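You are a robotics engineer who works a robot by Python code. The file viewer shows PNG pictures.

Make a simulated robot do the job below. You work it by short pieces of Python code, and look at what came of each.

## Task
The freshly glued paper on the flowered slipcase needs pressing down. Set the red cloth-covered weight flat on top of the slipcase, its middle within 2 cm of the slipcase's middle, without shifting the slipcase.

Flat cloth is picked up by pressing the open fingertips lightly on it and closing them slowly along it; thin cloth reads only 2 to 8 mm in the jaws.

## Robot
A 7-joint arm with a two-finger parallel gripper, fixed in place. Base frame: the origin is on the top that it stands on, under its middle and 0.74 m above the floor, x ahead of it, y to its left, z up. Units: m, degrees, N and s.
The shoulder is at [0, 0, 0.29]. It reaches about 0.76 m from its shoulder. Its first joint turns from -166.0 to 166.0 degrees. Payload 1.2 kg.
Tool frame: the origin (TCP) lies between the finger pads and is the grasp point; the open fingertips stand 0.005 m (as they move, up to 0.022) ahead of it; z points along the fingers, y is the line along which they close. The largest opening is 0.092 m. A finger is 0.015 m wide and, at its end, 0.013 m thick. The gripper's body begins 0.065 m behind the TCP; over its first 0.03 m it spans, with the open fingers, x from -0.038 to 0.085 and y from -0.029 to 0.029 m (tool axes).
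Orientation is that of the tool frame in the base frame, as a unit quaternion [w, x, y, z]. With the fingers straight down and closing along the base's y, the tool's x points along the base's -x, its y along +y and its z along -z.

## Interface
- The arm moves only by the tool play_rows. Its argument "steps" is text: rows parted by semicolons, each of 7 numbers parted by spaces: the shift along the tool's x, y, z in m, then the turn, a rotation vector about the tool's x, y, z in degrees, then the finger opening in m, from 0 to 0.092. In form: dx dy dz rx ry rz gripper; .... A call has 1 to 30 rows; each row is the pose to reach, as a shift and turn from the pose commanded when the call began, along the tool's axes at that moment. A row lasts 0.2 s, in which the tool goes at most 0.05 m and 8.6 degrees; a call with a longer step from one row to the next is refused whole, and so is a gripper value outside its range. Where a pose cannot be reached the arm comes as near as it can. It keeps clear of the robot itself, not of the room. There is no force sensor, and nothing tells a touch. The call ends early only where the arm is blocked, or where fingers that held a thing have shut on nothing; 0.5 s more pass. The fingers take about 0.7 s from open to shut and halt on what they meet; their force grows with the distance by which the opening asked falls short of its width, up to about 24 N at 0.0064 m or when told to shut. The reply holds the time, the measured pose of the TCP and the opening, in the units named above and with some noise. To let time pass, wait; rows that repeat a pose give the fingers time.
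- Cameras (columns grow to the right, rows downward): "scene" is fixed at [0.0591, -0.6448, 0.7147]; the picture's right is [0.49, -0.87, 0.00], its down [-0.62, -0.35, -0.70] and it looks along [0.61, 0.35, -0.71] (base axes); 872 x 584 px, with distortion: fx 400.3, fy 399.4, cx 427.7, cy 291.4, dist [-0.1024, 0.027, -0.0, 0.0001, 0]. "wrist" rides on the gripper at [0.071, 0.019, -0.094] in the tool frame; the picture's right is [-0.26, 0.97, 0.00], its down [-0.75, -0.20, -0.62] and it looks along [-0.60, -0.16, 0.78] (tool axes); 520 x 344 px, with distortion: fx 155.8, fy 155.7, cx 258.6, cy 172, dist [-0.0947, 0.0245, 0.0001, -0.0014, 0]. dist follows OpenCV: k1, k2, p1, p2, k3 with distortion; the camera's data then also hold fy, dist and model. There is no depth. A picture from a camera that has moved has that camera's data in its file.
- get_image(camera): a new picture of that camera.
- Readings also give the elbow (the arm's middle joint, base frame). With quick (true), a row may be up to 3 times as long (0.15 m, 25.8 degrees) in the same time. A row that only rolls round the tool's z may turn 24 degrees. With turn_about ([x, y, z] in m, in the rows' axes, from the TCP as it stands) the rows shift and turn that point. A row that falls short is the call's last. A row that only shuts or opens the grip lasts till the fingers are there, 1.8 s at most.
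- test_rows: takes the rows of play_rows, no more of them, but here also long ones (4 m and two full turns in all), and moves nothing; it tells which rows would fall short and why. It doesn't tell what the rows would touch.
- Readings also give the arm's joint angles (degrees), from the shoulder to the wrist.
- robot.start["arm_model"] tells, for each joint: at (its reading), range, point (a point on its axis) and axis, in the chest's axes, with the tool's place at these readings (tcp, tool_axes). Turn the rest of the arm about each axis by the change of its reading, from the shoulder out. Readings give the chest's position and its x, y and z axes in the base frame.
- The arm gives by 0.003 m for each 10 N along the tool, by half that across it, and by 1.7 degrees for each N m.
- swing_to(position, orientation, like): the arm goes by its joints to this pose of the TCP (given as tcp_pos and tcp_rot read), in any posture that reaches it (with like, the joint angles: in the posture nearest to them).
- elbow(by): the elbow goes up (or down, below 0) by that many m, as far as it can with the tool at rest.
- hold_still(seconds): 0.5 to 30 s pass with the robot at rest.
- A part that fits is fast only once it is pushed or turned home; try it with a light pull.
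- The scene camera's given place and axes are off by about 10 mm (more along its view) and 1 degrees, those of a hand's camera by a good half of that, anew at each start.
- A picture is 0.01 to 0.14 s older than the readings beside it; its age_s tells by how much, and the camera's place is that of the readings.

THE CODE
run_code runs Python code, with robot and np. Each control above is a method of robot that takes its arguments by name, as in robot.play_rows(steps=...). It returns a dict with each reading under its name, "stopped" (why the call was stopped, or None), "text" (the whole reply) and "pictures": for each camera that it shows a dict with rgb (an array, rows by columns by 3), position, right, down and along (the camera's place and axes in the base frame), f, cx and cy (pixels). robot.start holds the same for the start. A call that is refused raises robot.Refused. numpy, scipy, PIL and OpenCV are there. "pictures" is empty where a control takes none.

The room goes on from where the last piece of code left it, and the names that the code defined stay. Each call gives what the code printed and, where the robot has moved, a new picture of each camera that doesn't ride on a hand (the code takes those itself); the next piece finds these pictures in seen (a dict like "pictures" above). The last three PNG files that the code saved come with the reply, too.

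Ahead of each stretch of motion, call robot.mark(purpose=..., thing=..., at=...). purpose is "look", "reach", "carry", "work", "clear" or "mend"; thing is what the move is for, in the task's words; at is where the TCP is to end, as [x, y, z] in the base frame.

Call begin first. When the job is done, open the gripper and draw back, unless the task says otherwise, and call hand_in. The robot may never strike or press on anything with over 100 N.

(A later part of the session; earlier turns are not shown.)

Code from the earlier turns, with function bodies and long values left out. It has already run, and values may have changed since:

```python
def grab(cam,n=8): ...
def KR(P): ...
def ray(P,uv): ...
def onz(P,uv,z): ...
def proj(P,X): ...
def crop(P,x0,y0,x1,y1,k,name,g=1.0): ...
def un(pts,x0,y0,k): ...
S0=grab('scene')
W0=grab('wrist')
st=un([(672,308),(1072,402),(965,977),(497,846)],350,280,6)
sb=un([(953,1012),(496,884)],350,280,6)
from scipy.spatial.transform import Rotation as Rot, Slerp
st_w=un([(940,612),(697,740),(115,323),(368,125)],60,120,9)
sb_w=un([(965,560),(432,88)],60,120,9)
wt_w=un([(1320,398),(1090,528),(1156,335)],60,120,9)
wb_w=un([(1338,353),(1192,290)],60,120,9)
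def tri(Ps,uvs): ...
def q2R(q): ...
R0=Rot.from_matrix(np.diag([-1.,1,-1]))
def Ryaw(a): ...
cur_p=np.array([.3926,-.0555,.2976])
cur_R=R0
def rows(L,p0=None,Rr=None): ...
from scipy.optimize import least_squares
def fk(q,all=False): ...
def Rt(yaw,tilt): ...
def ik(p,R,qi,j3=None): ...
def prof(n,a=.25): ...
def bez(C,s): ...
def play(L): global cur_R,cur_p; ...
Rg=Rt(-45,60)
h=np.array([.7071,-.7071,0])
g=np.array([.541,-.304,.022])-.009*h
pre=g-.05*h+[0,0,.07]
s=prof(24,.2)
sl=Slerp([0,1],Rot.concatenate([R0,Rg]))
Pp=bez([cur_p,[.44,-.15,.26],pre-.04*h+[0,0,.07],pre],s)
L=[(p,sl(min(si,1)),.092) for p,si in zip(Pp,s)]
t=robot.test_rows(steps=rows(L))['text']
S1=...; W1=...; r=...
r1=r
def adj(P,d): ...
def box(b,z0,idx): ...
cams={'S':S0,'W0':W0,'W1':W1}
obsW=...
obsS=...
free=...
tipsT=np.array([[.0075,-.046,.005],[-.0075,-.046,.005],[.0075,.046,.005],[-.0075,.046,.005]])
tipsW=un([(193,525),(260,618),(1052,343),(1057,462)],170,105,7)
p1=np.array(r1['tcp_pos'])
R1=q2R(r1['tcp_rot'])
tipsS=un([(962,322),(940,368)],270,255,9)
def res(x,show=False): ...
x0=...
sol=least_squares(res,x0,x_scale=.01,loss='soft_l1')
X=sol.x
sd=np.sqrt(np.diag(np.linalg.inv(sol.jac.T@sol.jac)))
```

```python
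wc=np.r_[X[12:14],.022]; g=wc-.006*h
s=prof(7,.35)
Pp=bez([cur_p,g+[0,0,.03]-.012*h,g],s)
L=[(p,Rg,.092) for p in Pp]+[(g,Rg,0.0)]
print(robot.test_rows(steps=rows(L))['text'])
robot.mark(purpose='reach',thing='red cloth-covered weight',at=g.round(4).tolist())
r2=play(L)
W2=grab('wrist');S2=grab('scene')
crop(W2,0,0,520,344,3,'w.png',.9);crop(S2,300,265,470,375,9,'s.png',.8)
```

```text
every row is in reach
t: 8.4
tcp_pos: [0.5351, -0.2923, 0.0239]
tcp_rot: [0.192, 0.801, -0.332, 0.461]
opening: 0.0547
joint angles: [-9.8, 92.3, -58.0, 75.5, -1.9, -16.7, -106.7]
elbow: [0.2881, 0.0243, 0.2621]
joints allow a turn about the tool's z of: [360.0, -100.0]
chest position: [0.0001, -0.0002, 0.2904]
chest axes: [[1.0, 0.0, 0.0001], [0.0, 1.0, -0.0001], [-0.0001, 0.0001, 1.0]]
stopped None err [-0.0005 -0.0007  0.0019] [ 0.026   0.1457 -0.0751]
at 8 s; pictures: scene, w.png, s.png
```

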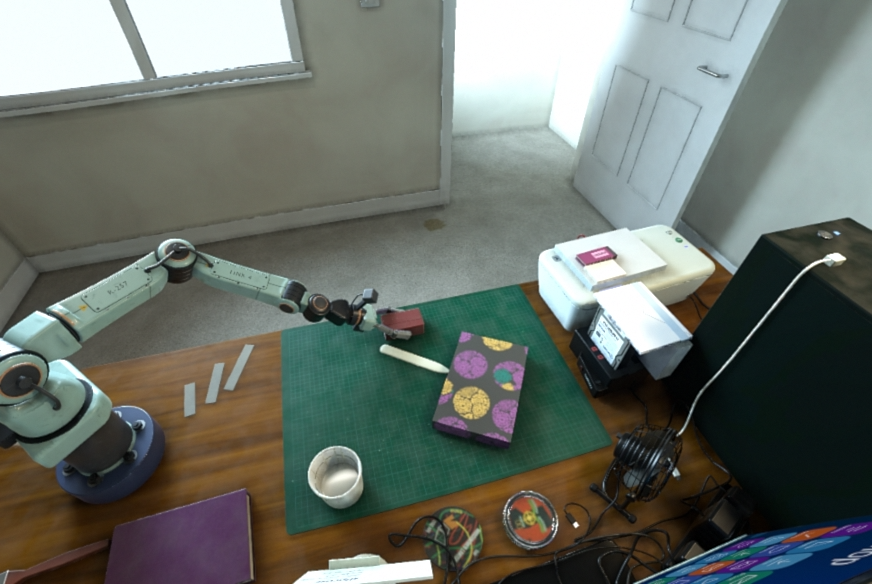

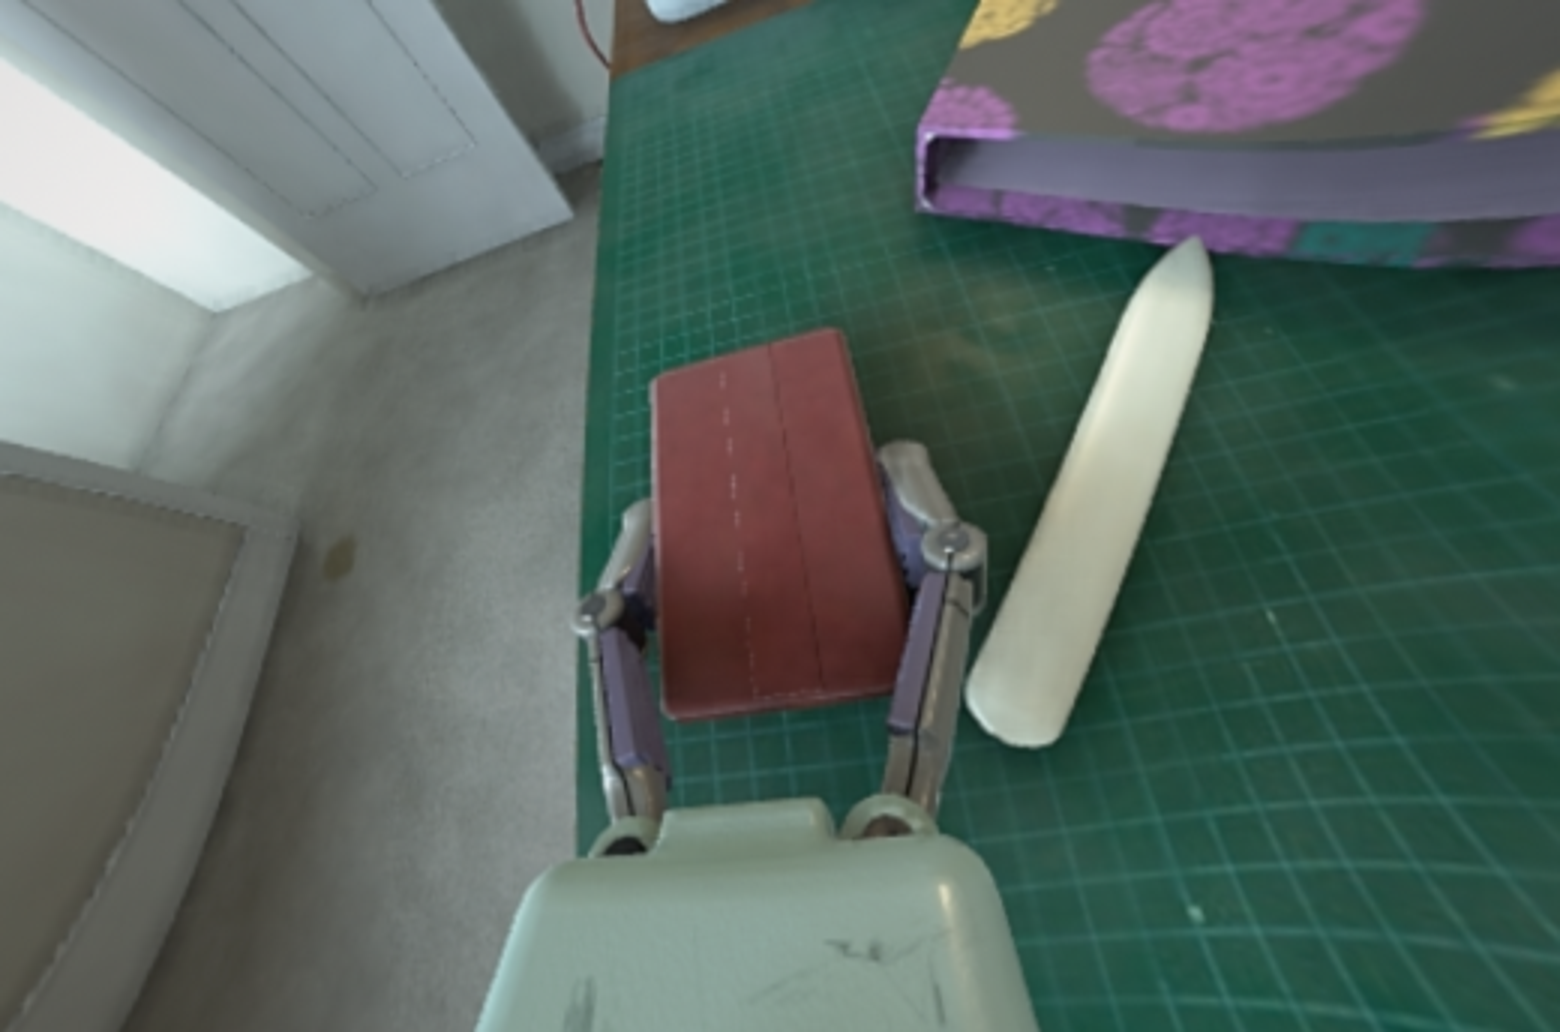

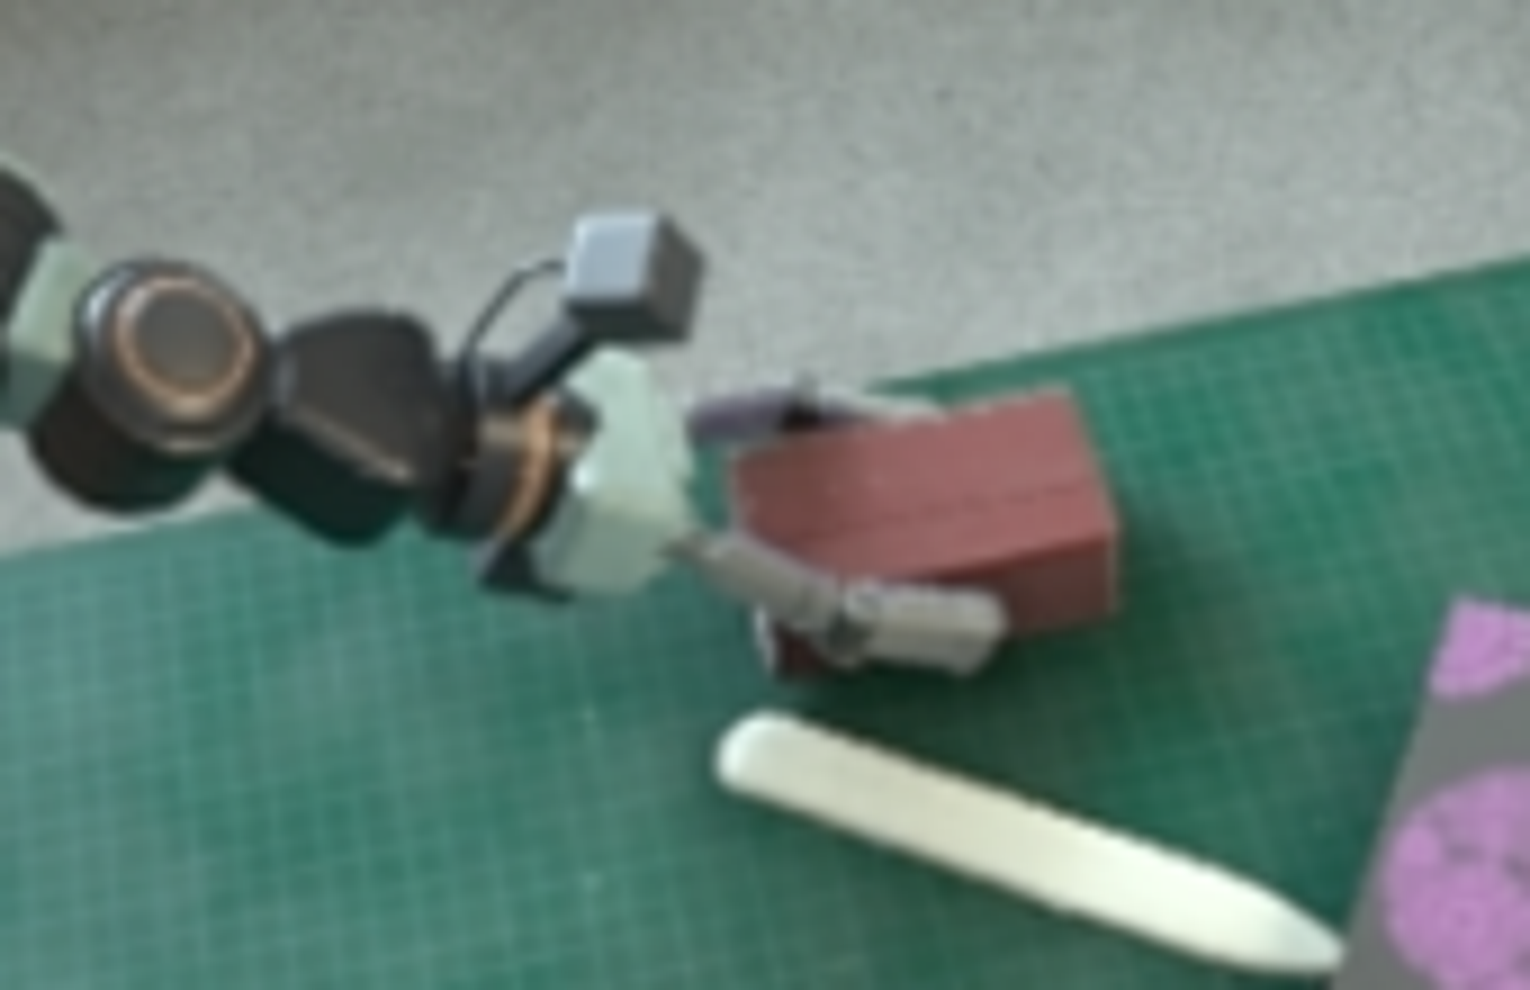

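```python
up=g+np.array([-.002,-.01,.062])
s=prof(6,.4)
L=[(p,Rg,0.0) for p in bez([cur_p,g+[0,0,.045],up],s)]
robot.mark(purpose='carry',thing='red cloth-covered weight',at=up.round(4).tolist())
r3=play(L)
W3=grab('wrist',3);S3=grab('scene',3)
crop(W3,0,0,520,344,3,'w.png',.9);crop(S3,300,255,470,365,9,'s.png',.8)
```

```text
t: 10.1
tcp_pos: [0.5325, -0.3028, 0.0848]
tcp_rot: [0.192, 0.801, -0.332, 0.46]
opening: 0.0547
joint angles: [-10.6, 84.7, -62.7, 81.0, -9.5, -17.2, -112.2]
elbow: [0.2898, 0.0266, 0.3063]
joints allow a turn about the tool's z of: [360.0, -100.0]
chest position: [0.0001, -0.0002, 0.2904]
chest axes: [[1.0, 0.0, -0.0002], [0.0, 1.0, 0.0001], [0.0002, -0.0001, 1.0]]
stopped None err [-0.0011 -0.0012  0.0008] [ 0.064   0.2374 -0.0971]
at 10 s; pictures: scene, w.png, s.png
```

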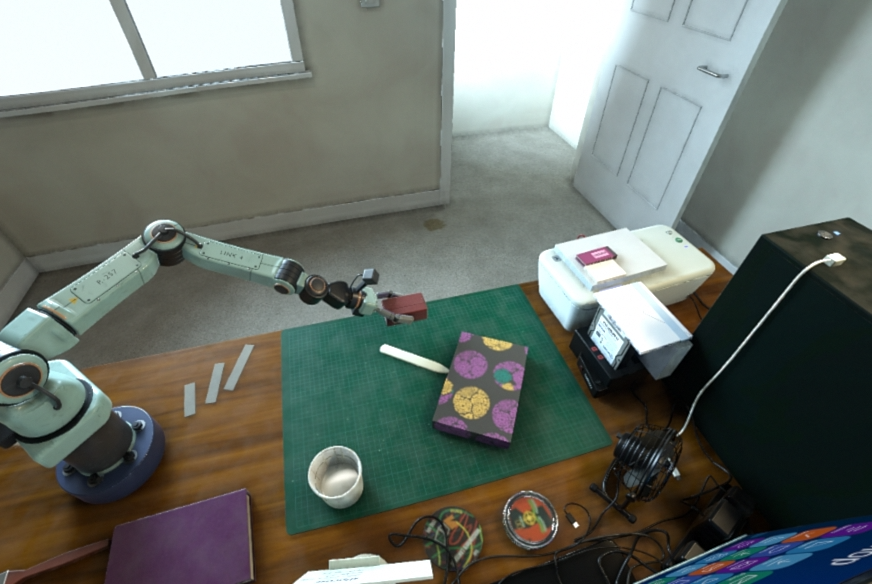

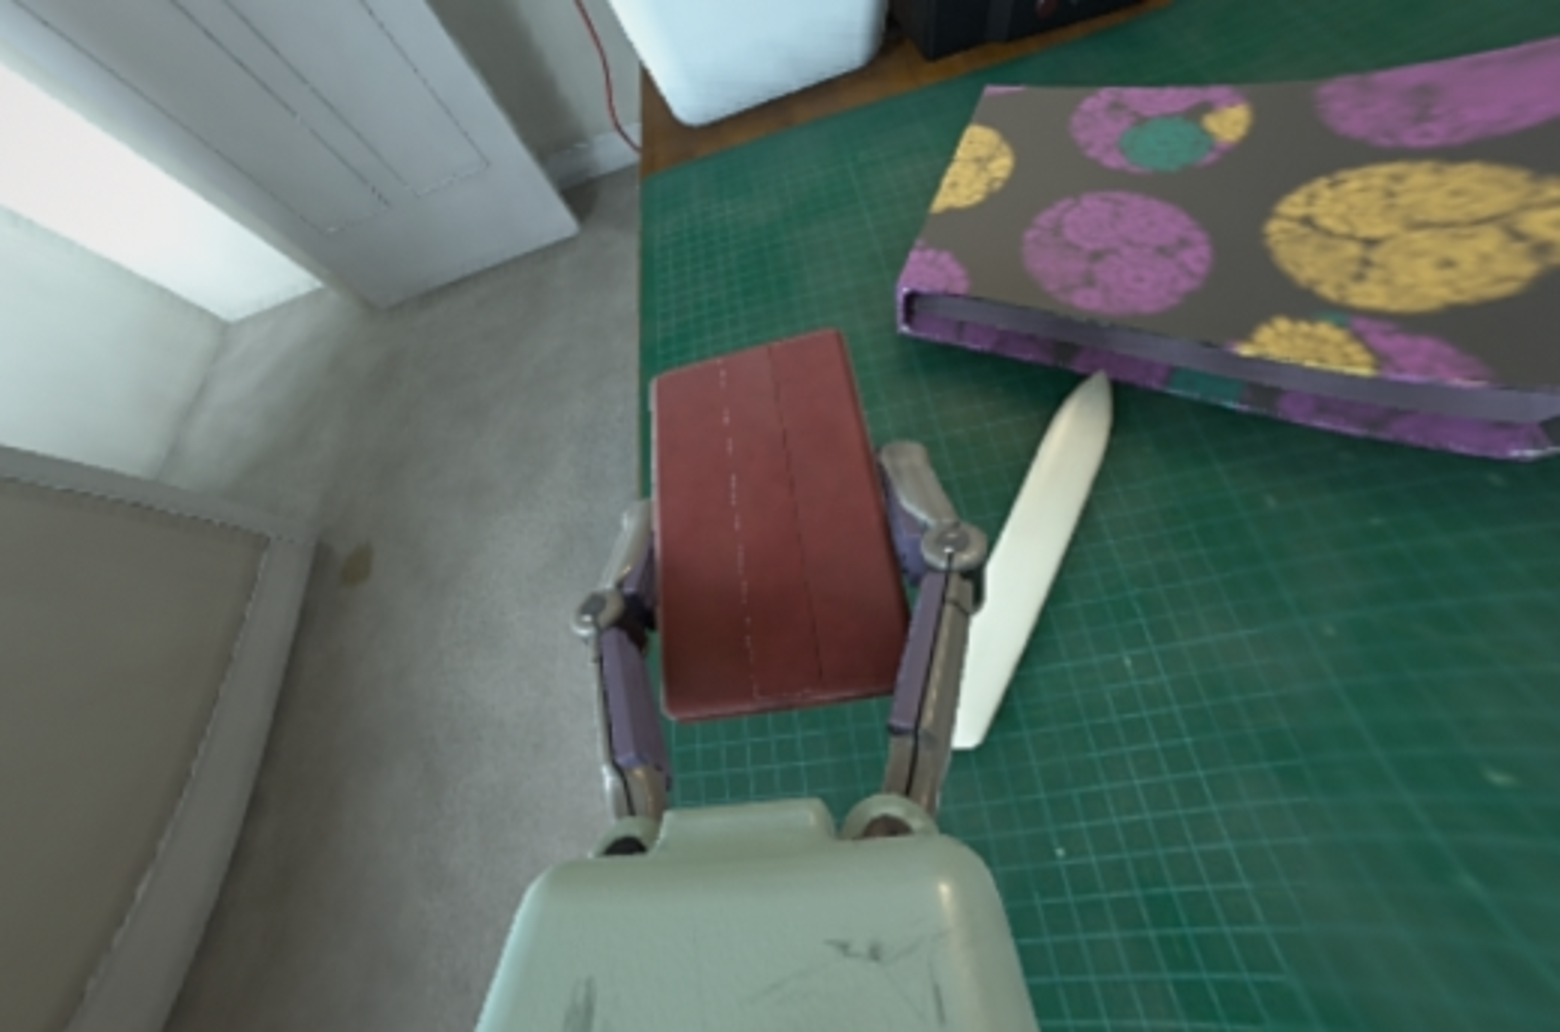

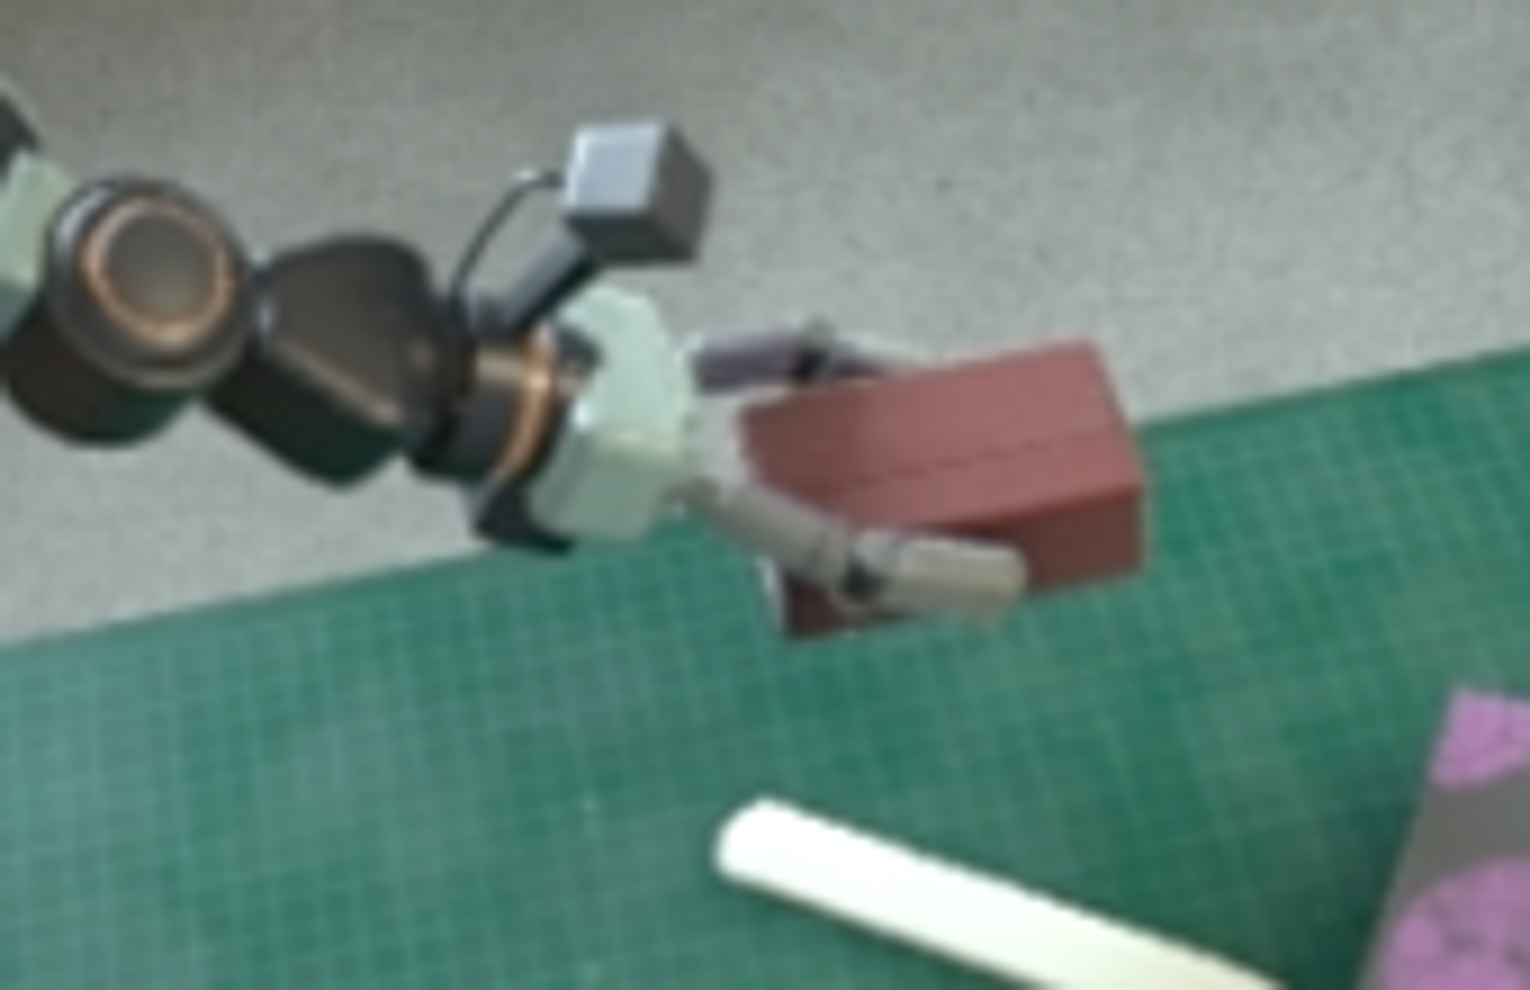

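```python
Rp=Rt(-47,60); hp=np.array([np.cos(np.radians(47)),-np.sin(np.radians(47)),0])
pl=np.r_[X[18:20],.052]-.006*hp
hov=pl+[0,0,.012]
s=prof(14,.35)
L=[(p,Rt(-45-2*si,60),0.0) for p,si in zip(bez([cur_p,cur_p+[-.015,-.08,.012],pl+[0,0,.055],hov],s),s)]
t=robot.test_rows(steps=rows(L+[(pl-[0,0,.002],Rp,0.0)]))['text'];print(t,pl)
if 'every row is in reach' in t:
    robot.mark(purpose='carry',thing='red cloth-covered weight',at=hov.round(4).tolist())
    r4=play(L)
    W4=grab('wrist',4);S4=grab('scene',4)
    crop(W4,0,0,520,344,3,'w.png',.9);crop(S4,390,315,560,460,8,'s.png',.8)
```

```text
every row is in reach [ 0.4811 -0.5189  0.052 ]
t: 14.0
tcp_pos: [0.4826, -0.5173, 0.0648]
tcp_rot: [0.198, 0.793, -0.345, 0.461]
opening: 0.0547
joint angles: [33.1, 95.9, -66.8, 32.6, -17.5, -10.7, -115.3]
elbow: [0.2246, -0.1808, 0.2506]
joints allow a turn about the tool's z of: [360.0, -130.0]
chest position: [0.0001, -0.0002, 0.2904]
chest axes: [[1.0, 0.0, -0.0002], [0.0, 1.0, 0.0002], [0.0002, -0.0002, 1.0]]
stopped None err [0.0015 0.0016 0.0008] [-0.0172 -0.3347  0.111 ]
at 14 s; pictures: scene, w.png, s.png
```

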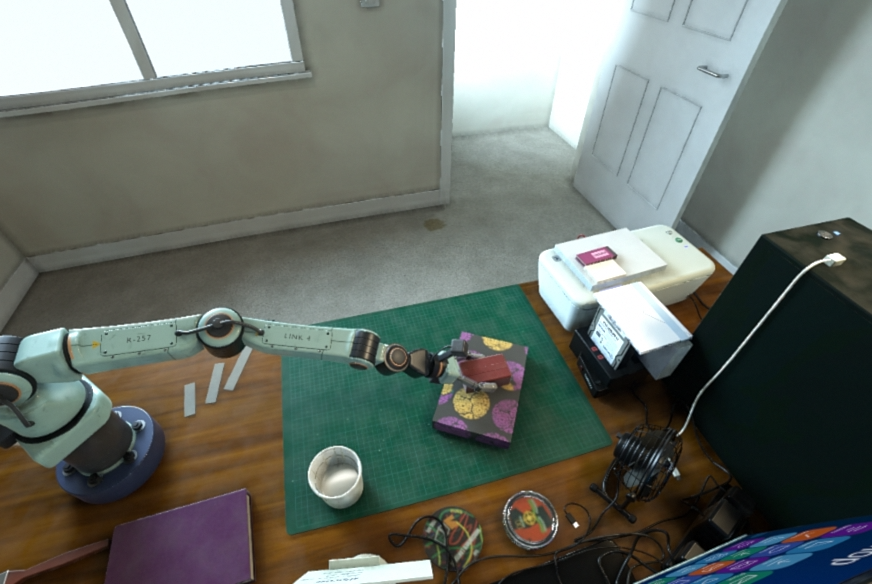

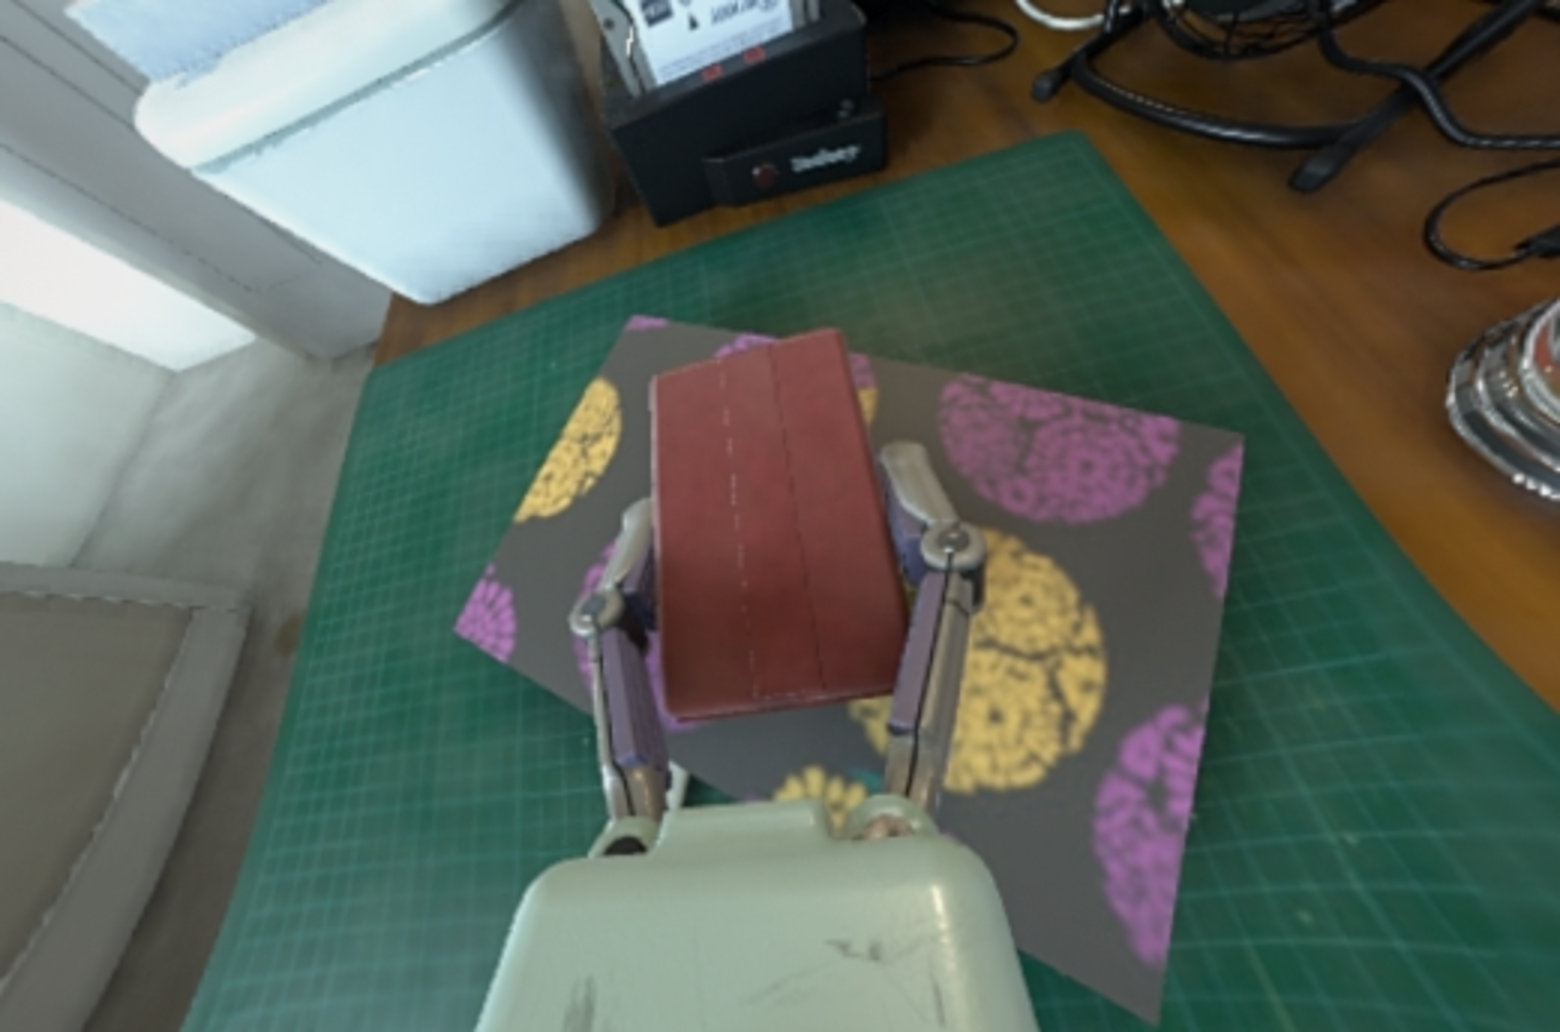

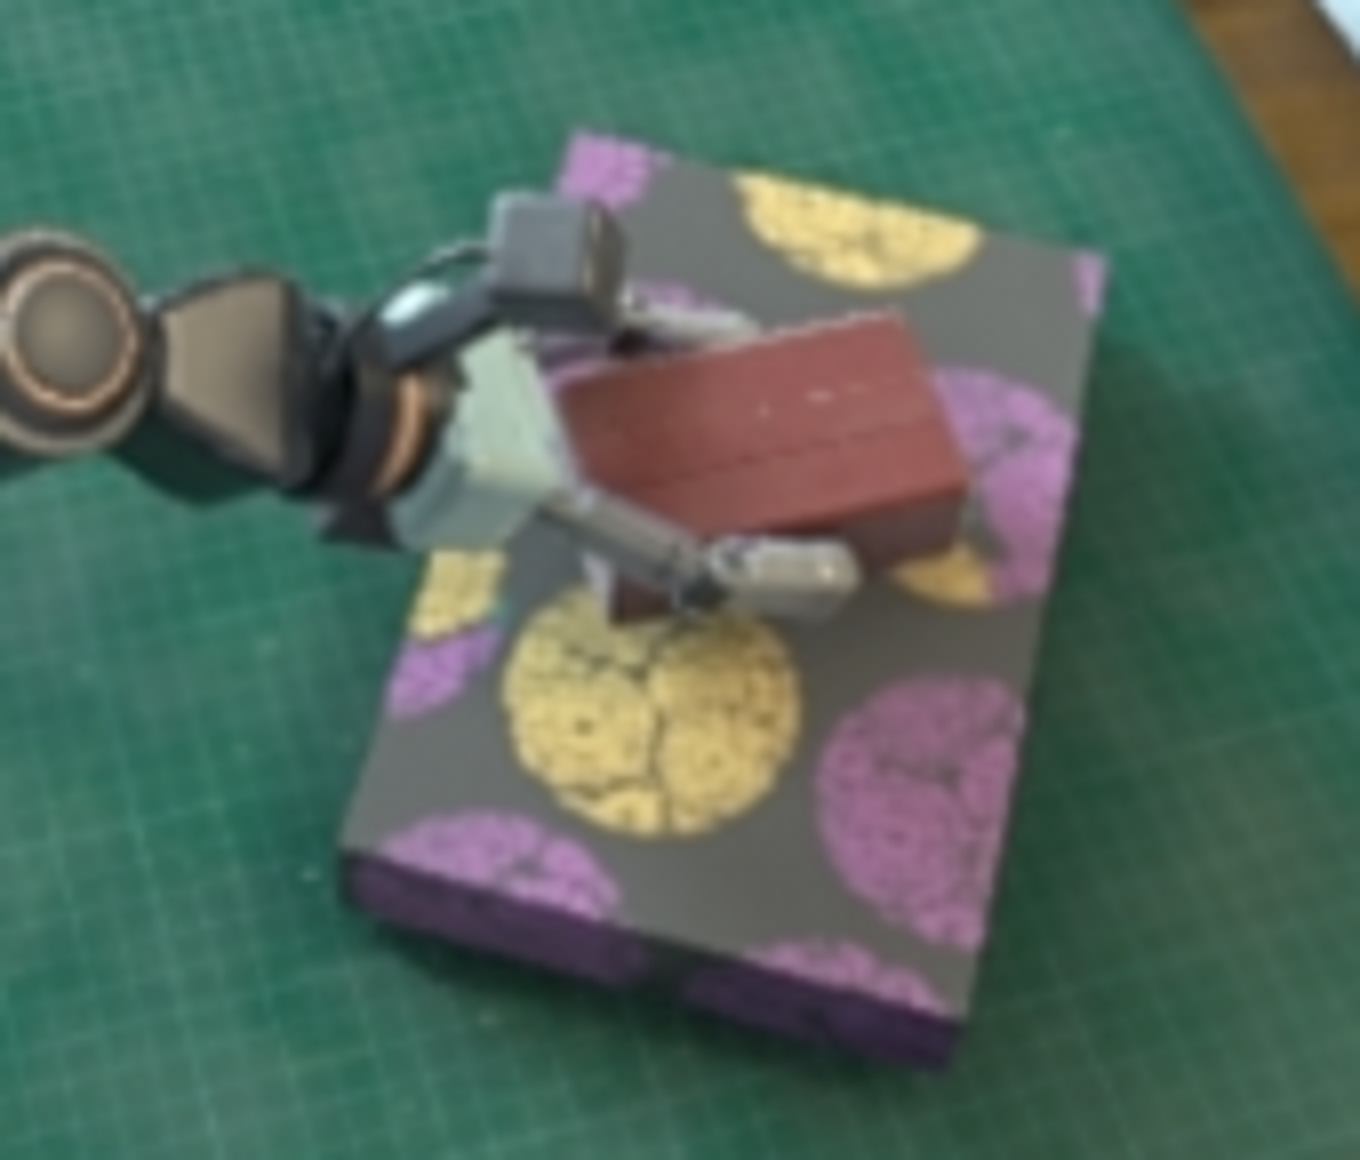

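```python
cams.update(W2=W2,W3=W3,W4=W4)
c4=un([(453,629),(631,314),(1245,436),(1157,1027)],0,0,3)
obsS+= [('W4',[(1,1,1),(1,-1,1),(-1,-1,1),(-1,1,1)],c4,.6),
        ('W2',[(1,1,1),(1,1,0)],un([(917,128),(917,211)],0,0,3),.7),
        ('W3',[(1,1,1),(1,1,0),(1,-1,1)],un([(897,285),(898,334),(985,86)],0,0,3),.7)]
obsW+= [('W2',[(1,1,1),(1,-1,1),(-1,1,1)],un([(650,376),(840,324),(663,722)],0,0,3),.7)]
free[1][0]['W4']=un([(371,368)],0,0,3)[0]; free[2][0]['W4']=un([(1078,126)],0,0,3)[0]
sol=least_squares(res,X,x_scale=.01,loss='soft_l1');X2=sol.x;res(X2,True)
sd=np.sqrt(np.diag(np.linalg.inv(sol.jac.T@sol.jac)))
for n,a,b in (('ds',0,6),('dw',6,12),('weight',12,18),('case',18,24),('zm',24,25)): print(n,X2[a:b],sd[a:b])
B=box(X2[12:18],X2[24],[(0,0,0),(1,1,0),(1,-1,0),(-1,-1,0),(-1,1,0)])
Bt=q2R(r2['tcp_rot']).inv().apply(B-r2['tcp_pos'])
print(q2R(r4['tcp_rot']).apply(Bt)+r4['tcp_pos']-np.r_[X2[18:20],X2[23]+X2[24]])
```

```text
S [ 0.1 -0.3  0.  -0.6  0.1  0.6 -0.4  0.2 -0.2 -0.1  0.5  0. ]
W0 [ 0.1  1.2 -0.   0.3 -0.4  0.3  1.  -0.1 -0.4 -0.7]
W1 [ 0.5  0.4 -0.4  0.8 -0.   0.2  0.5 -0.4  0.9  0.1  1.1  0.5]
W2 [-0.  -0.1 -0.5  0.  -0.7 -0.5]
S [ 0.1  0.1 -0.4 -0.1  0.3 -0.4 -0.1 -0.3 -0.2  0.7 -0.   0.7]
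W0 [-0.3  1.1  0.4 -0.2 -1.   0.5 -2.4 -0.   1.   0.6 -0.4 -0.7]
W1 [1.  0.4 0.8 0.7 0.3 0.3 1.2 0.9]
W4 [ 0.2  0.5  0.2  0.5 -0.1 -0.2 -1.  -0. ]
W2 [ 0.3 -0.8 -0.3 -0.5]
W3 [-1.  -0.4 -1.1 -0.6 -0.4 -0.5]
free S [0.1 0.1]
free W0 [ 0.1 -0. ]
free S [ 0.2 -0.4]
free W1 [ 0.9 -0.3]
free W4 [-0.6  0.3]
free S [ 0.1 -0.7]
free W0 [-0.5 -0.2]
free W4 [0.2 0.1]
free S [-0.  -0.4]
free W0 [-0.2 -0.1]
free S [ 0.  -0.5]
free W0 [-0.2 -0.2]
tips [ 2.6 -0.   1.8 -0.4  0.1 -0.9 -0.  -1.3] [ 0.2  1.  -0.1  0.7]
ds [-0.0029 -0.0015 -0.0075 -0.0069  0.0045 -0.0013] [0.0045 0.0058 0.0025 0.0065 0.0049 0.0032]
dw [ 0.002  -0.0057  0.0057 -0.0021  0.0063 -0.0008] [0.0007 0.0007 0.0011 0.0023 0.0019 0.0025]
weight [ 0.5397 -0.2959 -0.7897  0.0898  0.0538  0.0314] [0.0007 0.0006 0.0056 0.0007 0.0007 0.001 ]
case [ 0.4831 -0.5247  0.216   0.2231  0.1466  0.0305] [0.0007 0.0007 0.0027 0.0007 0.0006 0.0007]
zm [0.002] [0.0009]
[[ 0.0042  0.0037  0.0104]
 [ 0.0544 -0.0109  0.0109]
 [ 0.0151 -0.0475  0.0106]
 [-0.0461  0.0183  0.01  ]
 [-0.0067  0.0549  0.0103]]
at 14 s; pictures: none, as the robot has not moved
```

```python
c=cur_p.copy(); d=np.array([-.003,-.003,0])
L=[(c+d*a+[0,0,-z],Rp,0.0) for a,z in ((.6,.002),(1,.005),(1,.008),(1,.0102),(1,.0118))]
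t=robot.test_rows(steps=rows(L))['text'];print(t)
if 'every row is in reach' in t:
    robot.mark(purpose='carry',thing='red cloth-covered weight',at=L[-1][0].round(4).tolist())
    r5=play(L)
    W5=grab('wrist',4);S5=grab('scene',4)
    print(q2R(r5['tcp_rot']).apply(Bt)+r5['tcp_pos']-np.r_[X2[18:20],X2[23]+X2[24]])
    crop(W5,0,0,520,344,3,'w.png',.9);crop(S5,390,315,560,460,8,'s.png',.8)
```

```text
every row is in reach
t: 15.4
tcp_pos: [0.4782, -0.521, 0.0557]
tcp_rot: [0.199, 0.795, -0.345, 0.458]
opening: 0.0547
joint angles: [35.0, 97.4, -66.7, 29.1, -16.8, -9.5, -115.0]
elbow: [0.2153, -0.188, 0.2409]
joints allow a turn about the tool's z of: [360.0, -130.0]
chest position: [0.0001, -0.0002, 0.2904]
chest axes: [[1.0, 0.0, -0.0001], [0.0, 1.0, 0.0001], [0.0001, -0.0001, 1.0]]
stopped None err [0.0001 0.0009 0.0035] [0.0562 0.083  0.0691]
[[-0.0004  0.      0.0013]
 [ 0.0499 -0.0146  0.0014]
 [ 0.0105 -0.0512  0.0013]
 [-0.0506  0.0146  0.0013]
 [-0.0112  0.0512  0.0013]]
at 15 s; pictures: scene, w.png, s.png
```

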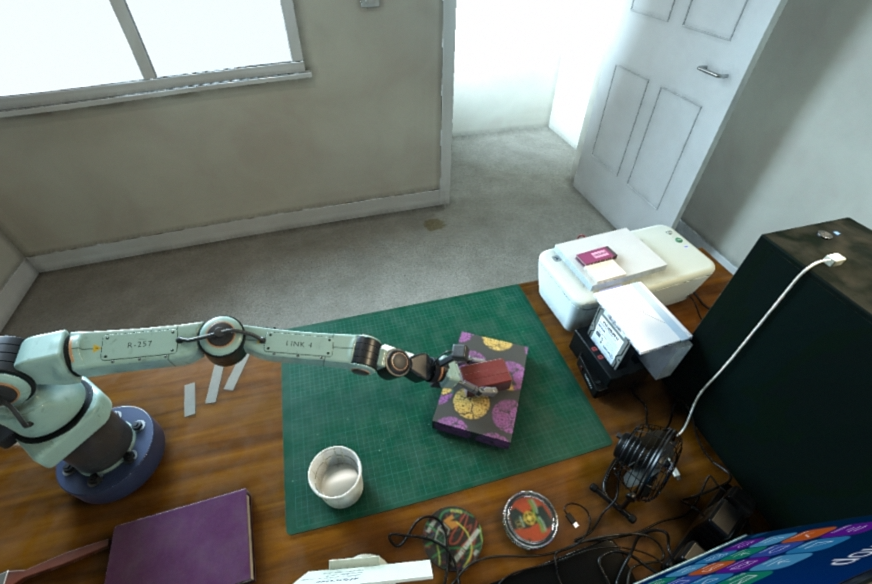

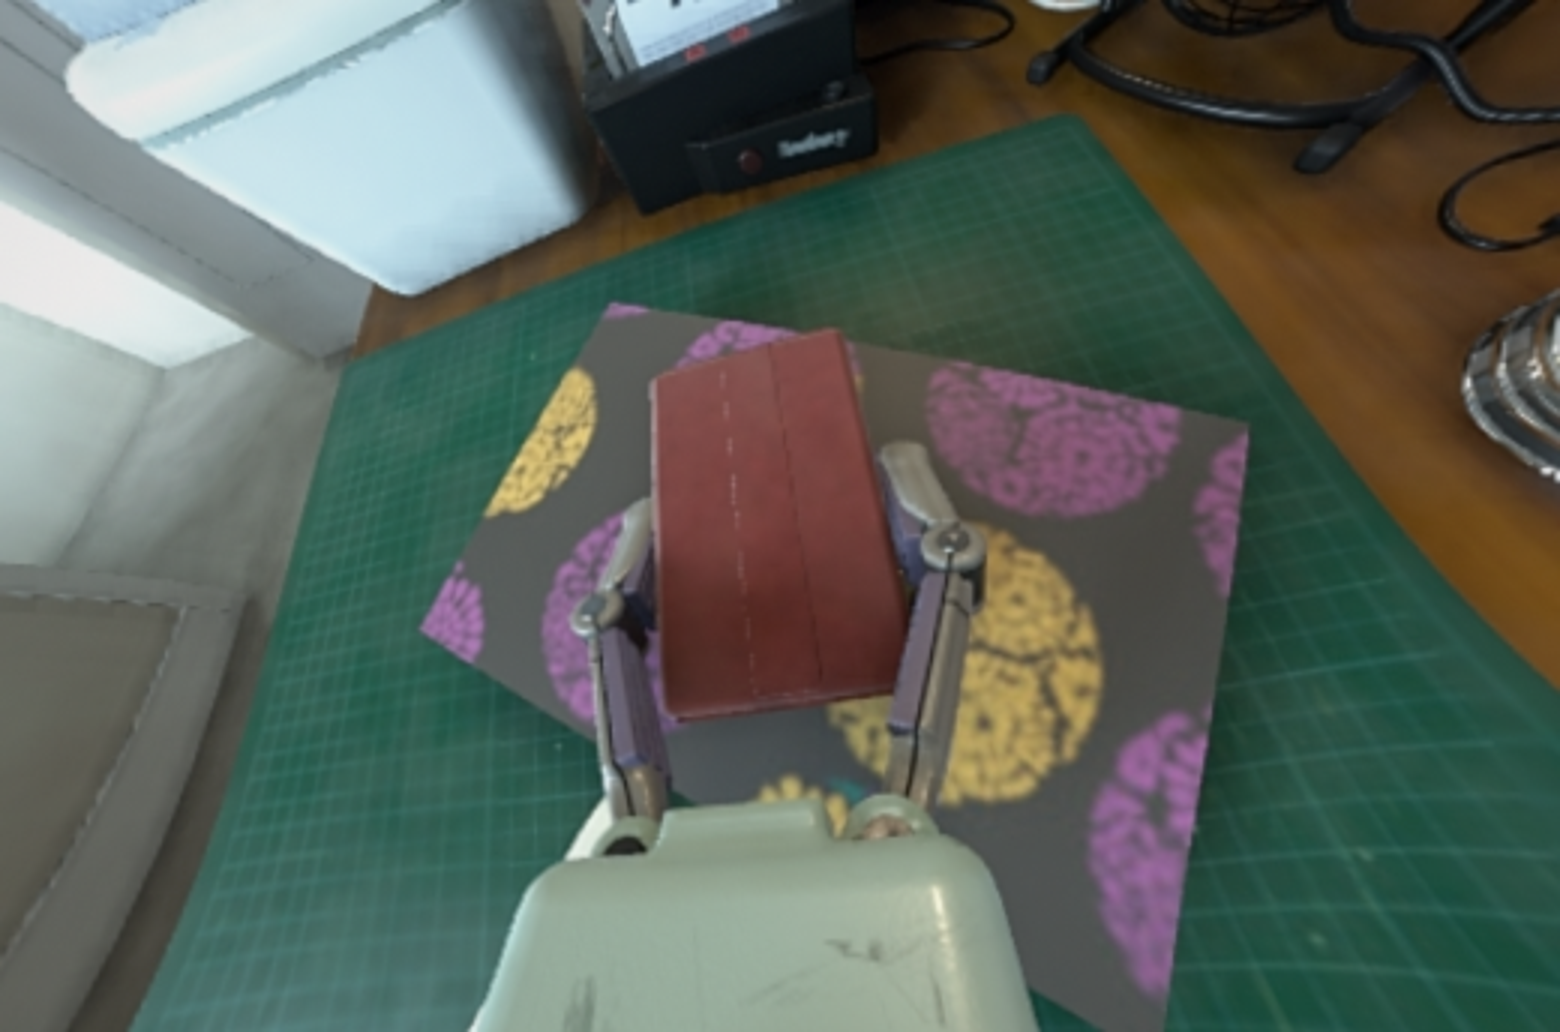

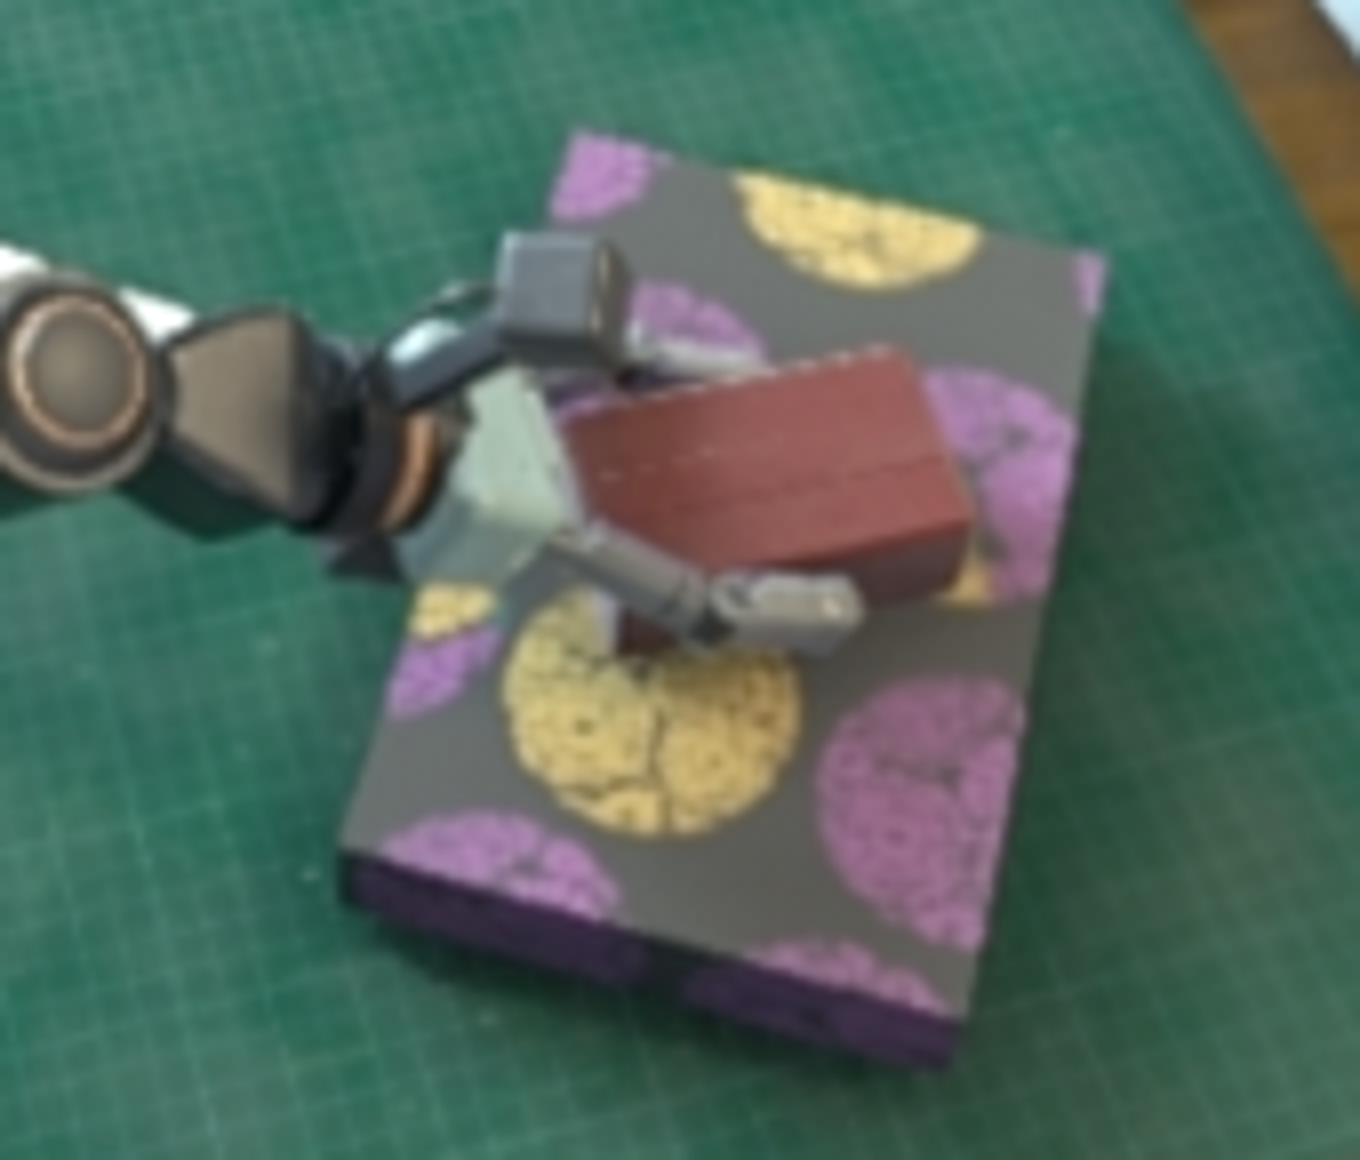

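```python
c=cur_p.copy(); out=c-.10*hp+[0,0,.10]
s=prof(8,.4)
L=[(c,Rp,.085)]+[(p,Rp,.085) for p in bez([c,c-.02*hp+[0,0,.045],out],s)]
t=robot.test_rows(steps=rows(L))['text'];print(t)
if 'every row is in reach' in t:
    robot.mark(purpose='clear',thing='red cloth-covered weight',at=out.round(4).tolist())
    r6=play(L)
    W6=grab('wrist',4);S6=grab('scene',6)
    crop(W6,0,0,520,344,3,'w.png',.9);crop(S6,350,280,560,470,6,'s.png',1)
```

```text
every row is in reach
t: 18.1
tcp_pos: [0.4101, -0.4485, 0.1525]
tcp_rot: [0.199, 0.795, -0.345, 0.458]
opening: 0.0848
joint angles: [9.4, 79.4, -75.5, 87.7, -34.1, -33.8, -130.9]
elbow: [0.2779, -0.0745, 0.336]
joints allow a turn about the tool's z of: [360.0, -90.0]
chest position: [0.0001, -0.0002, 0.2904]
chest axes: [[1.0, 0.0, 0.0], [0.0, 1.0, 0.0], [0.0, 0.0, 1.0]]
stopped None err [0.0002 0.0002 0.0003] [0.0562 0.083  0.0691]
at 18 s; pictures: scene, w.png, s.png
```

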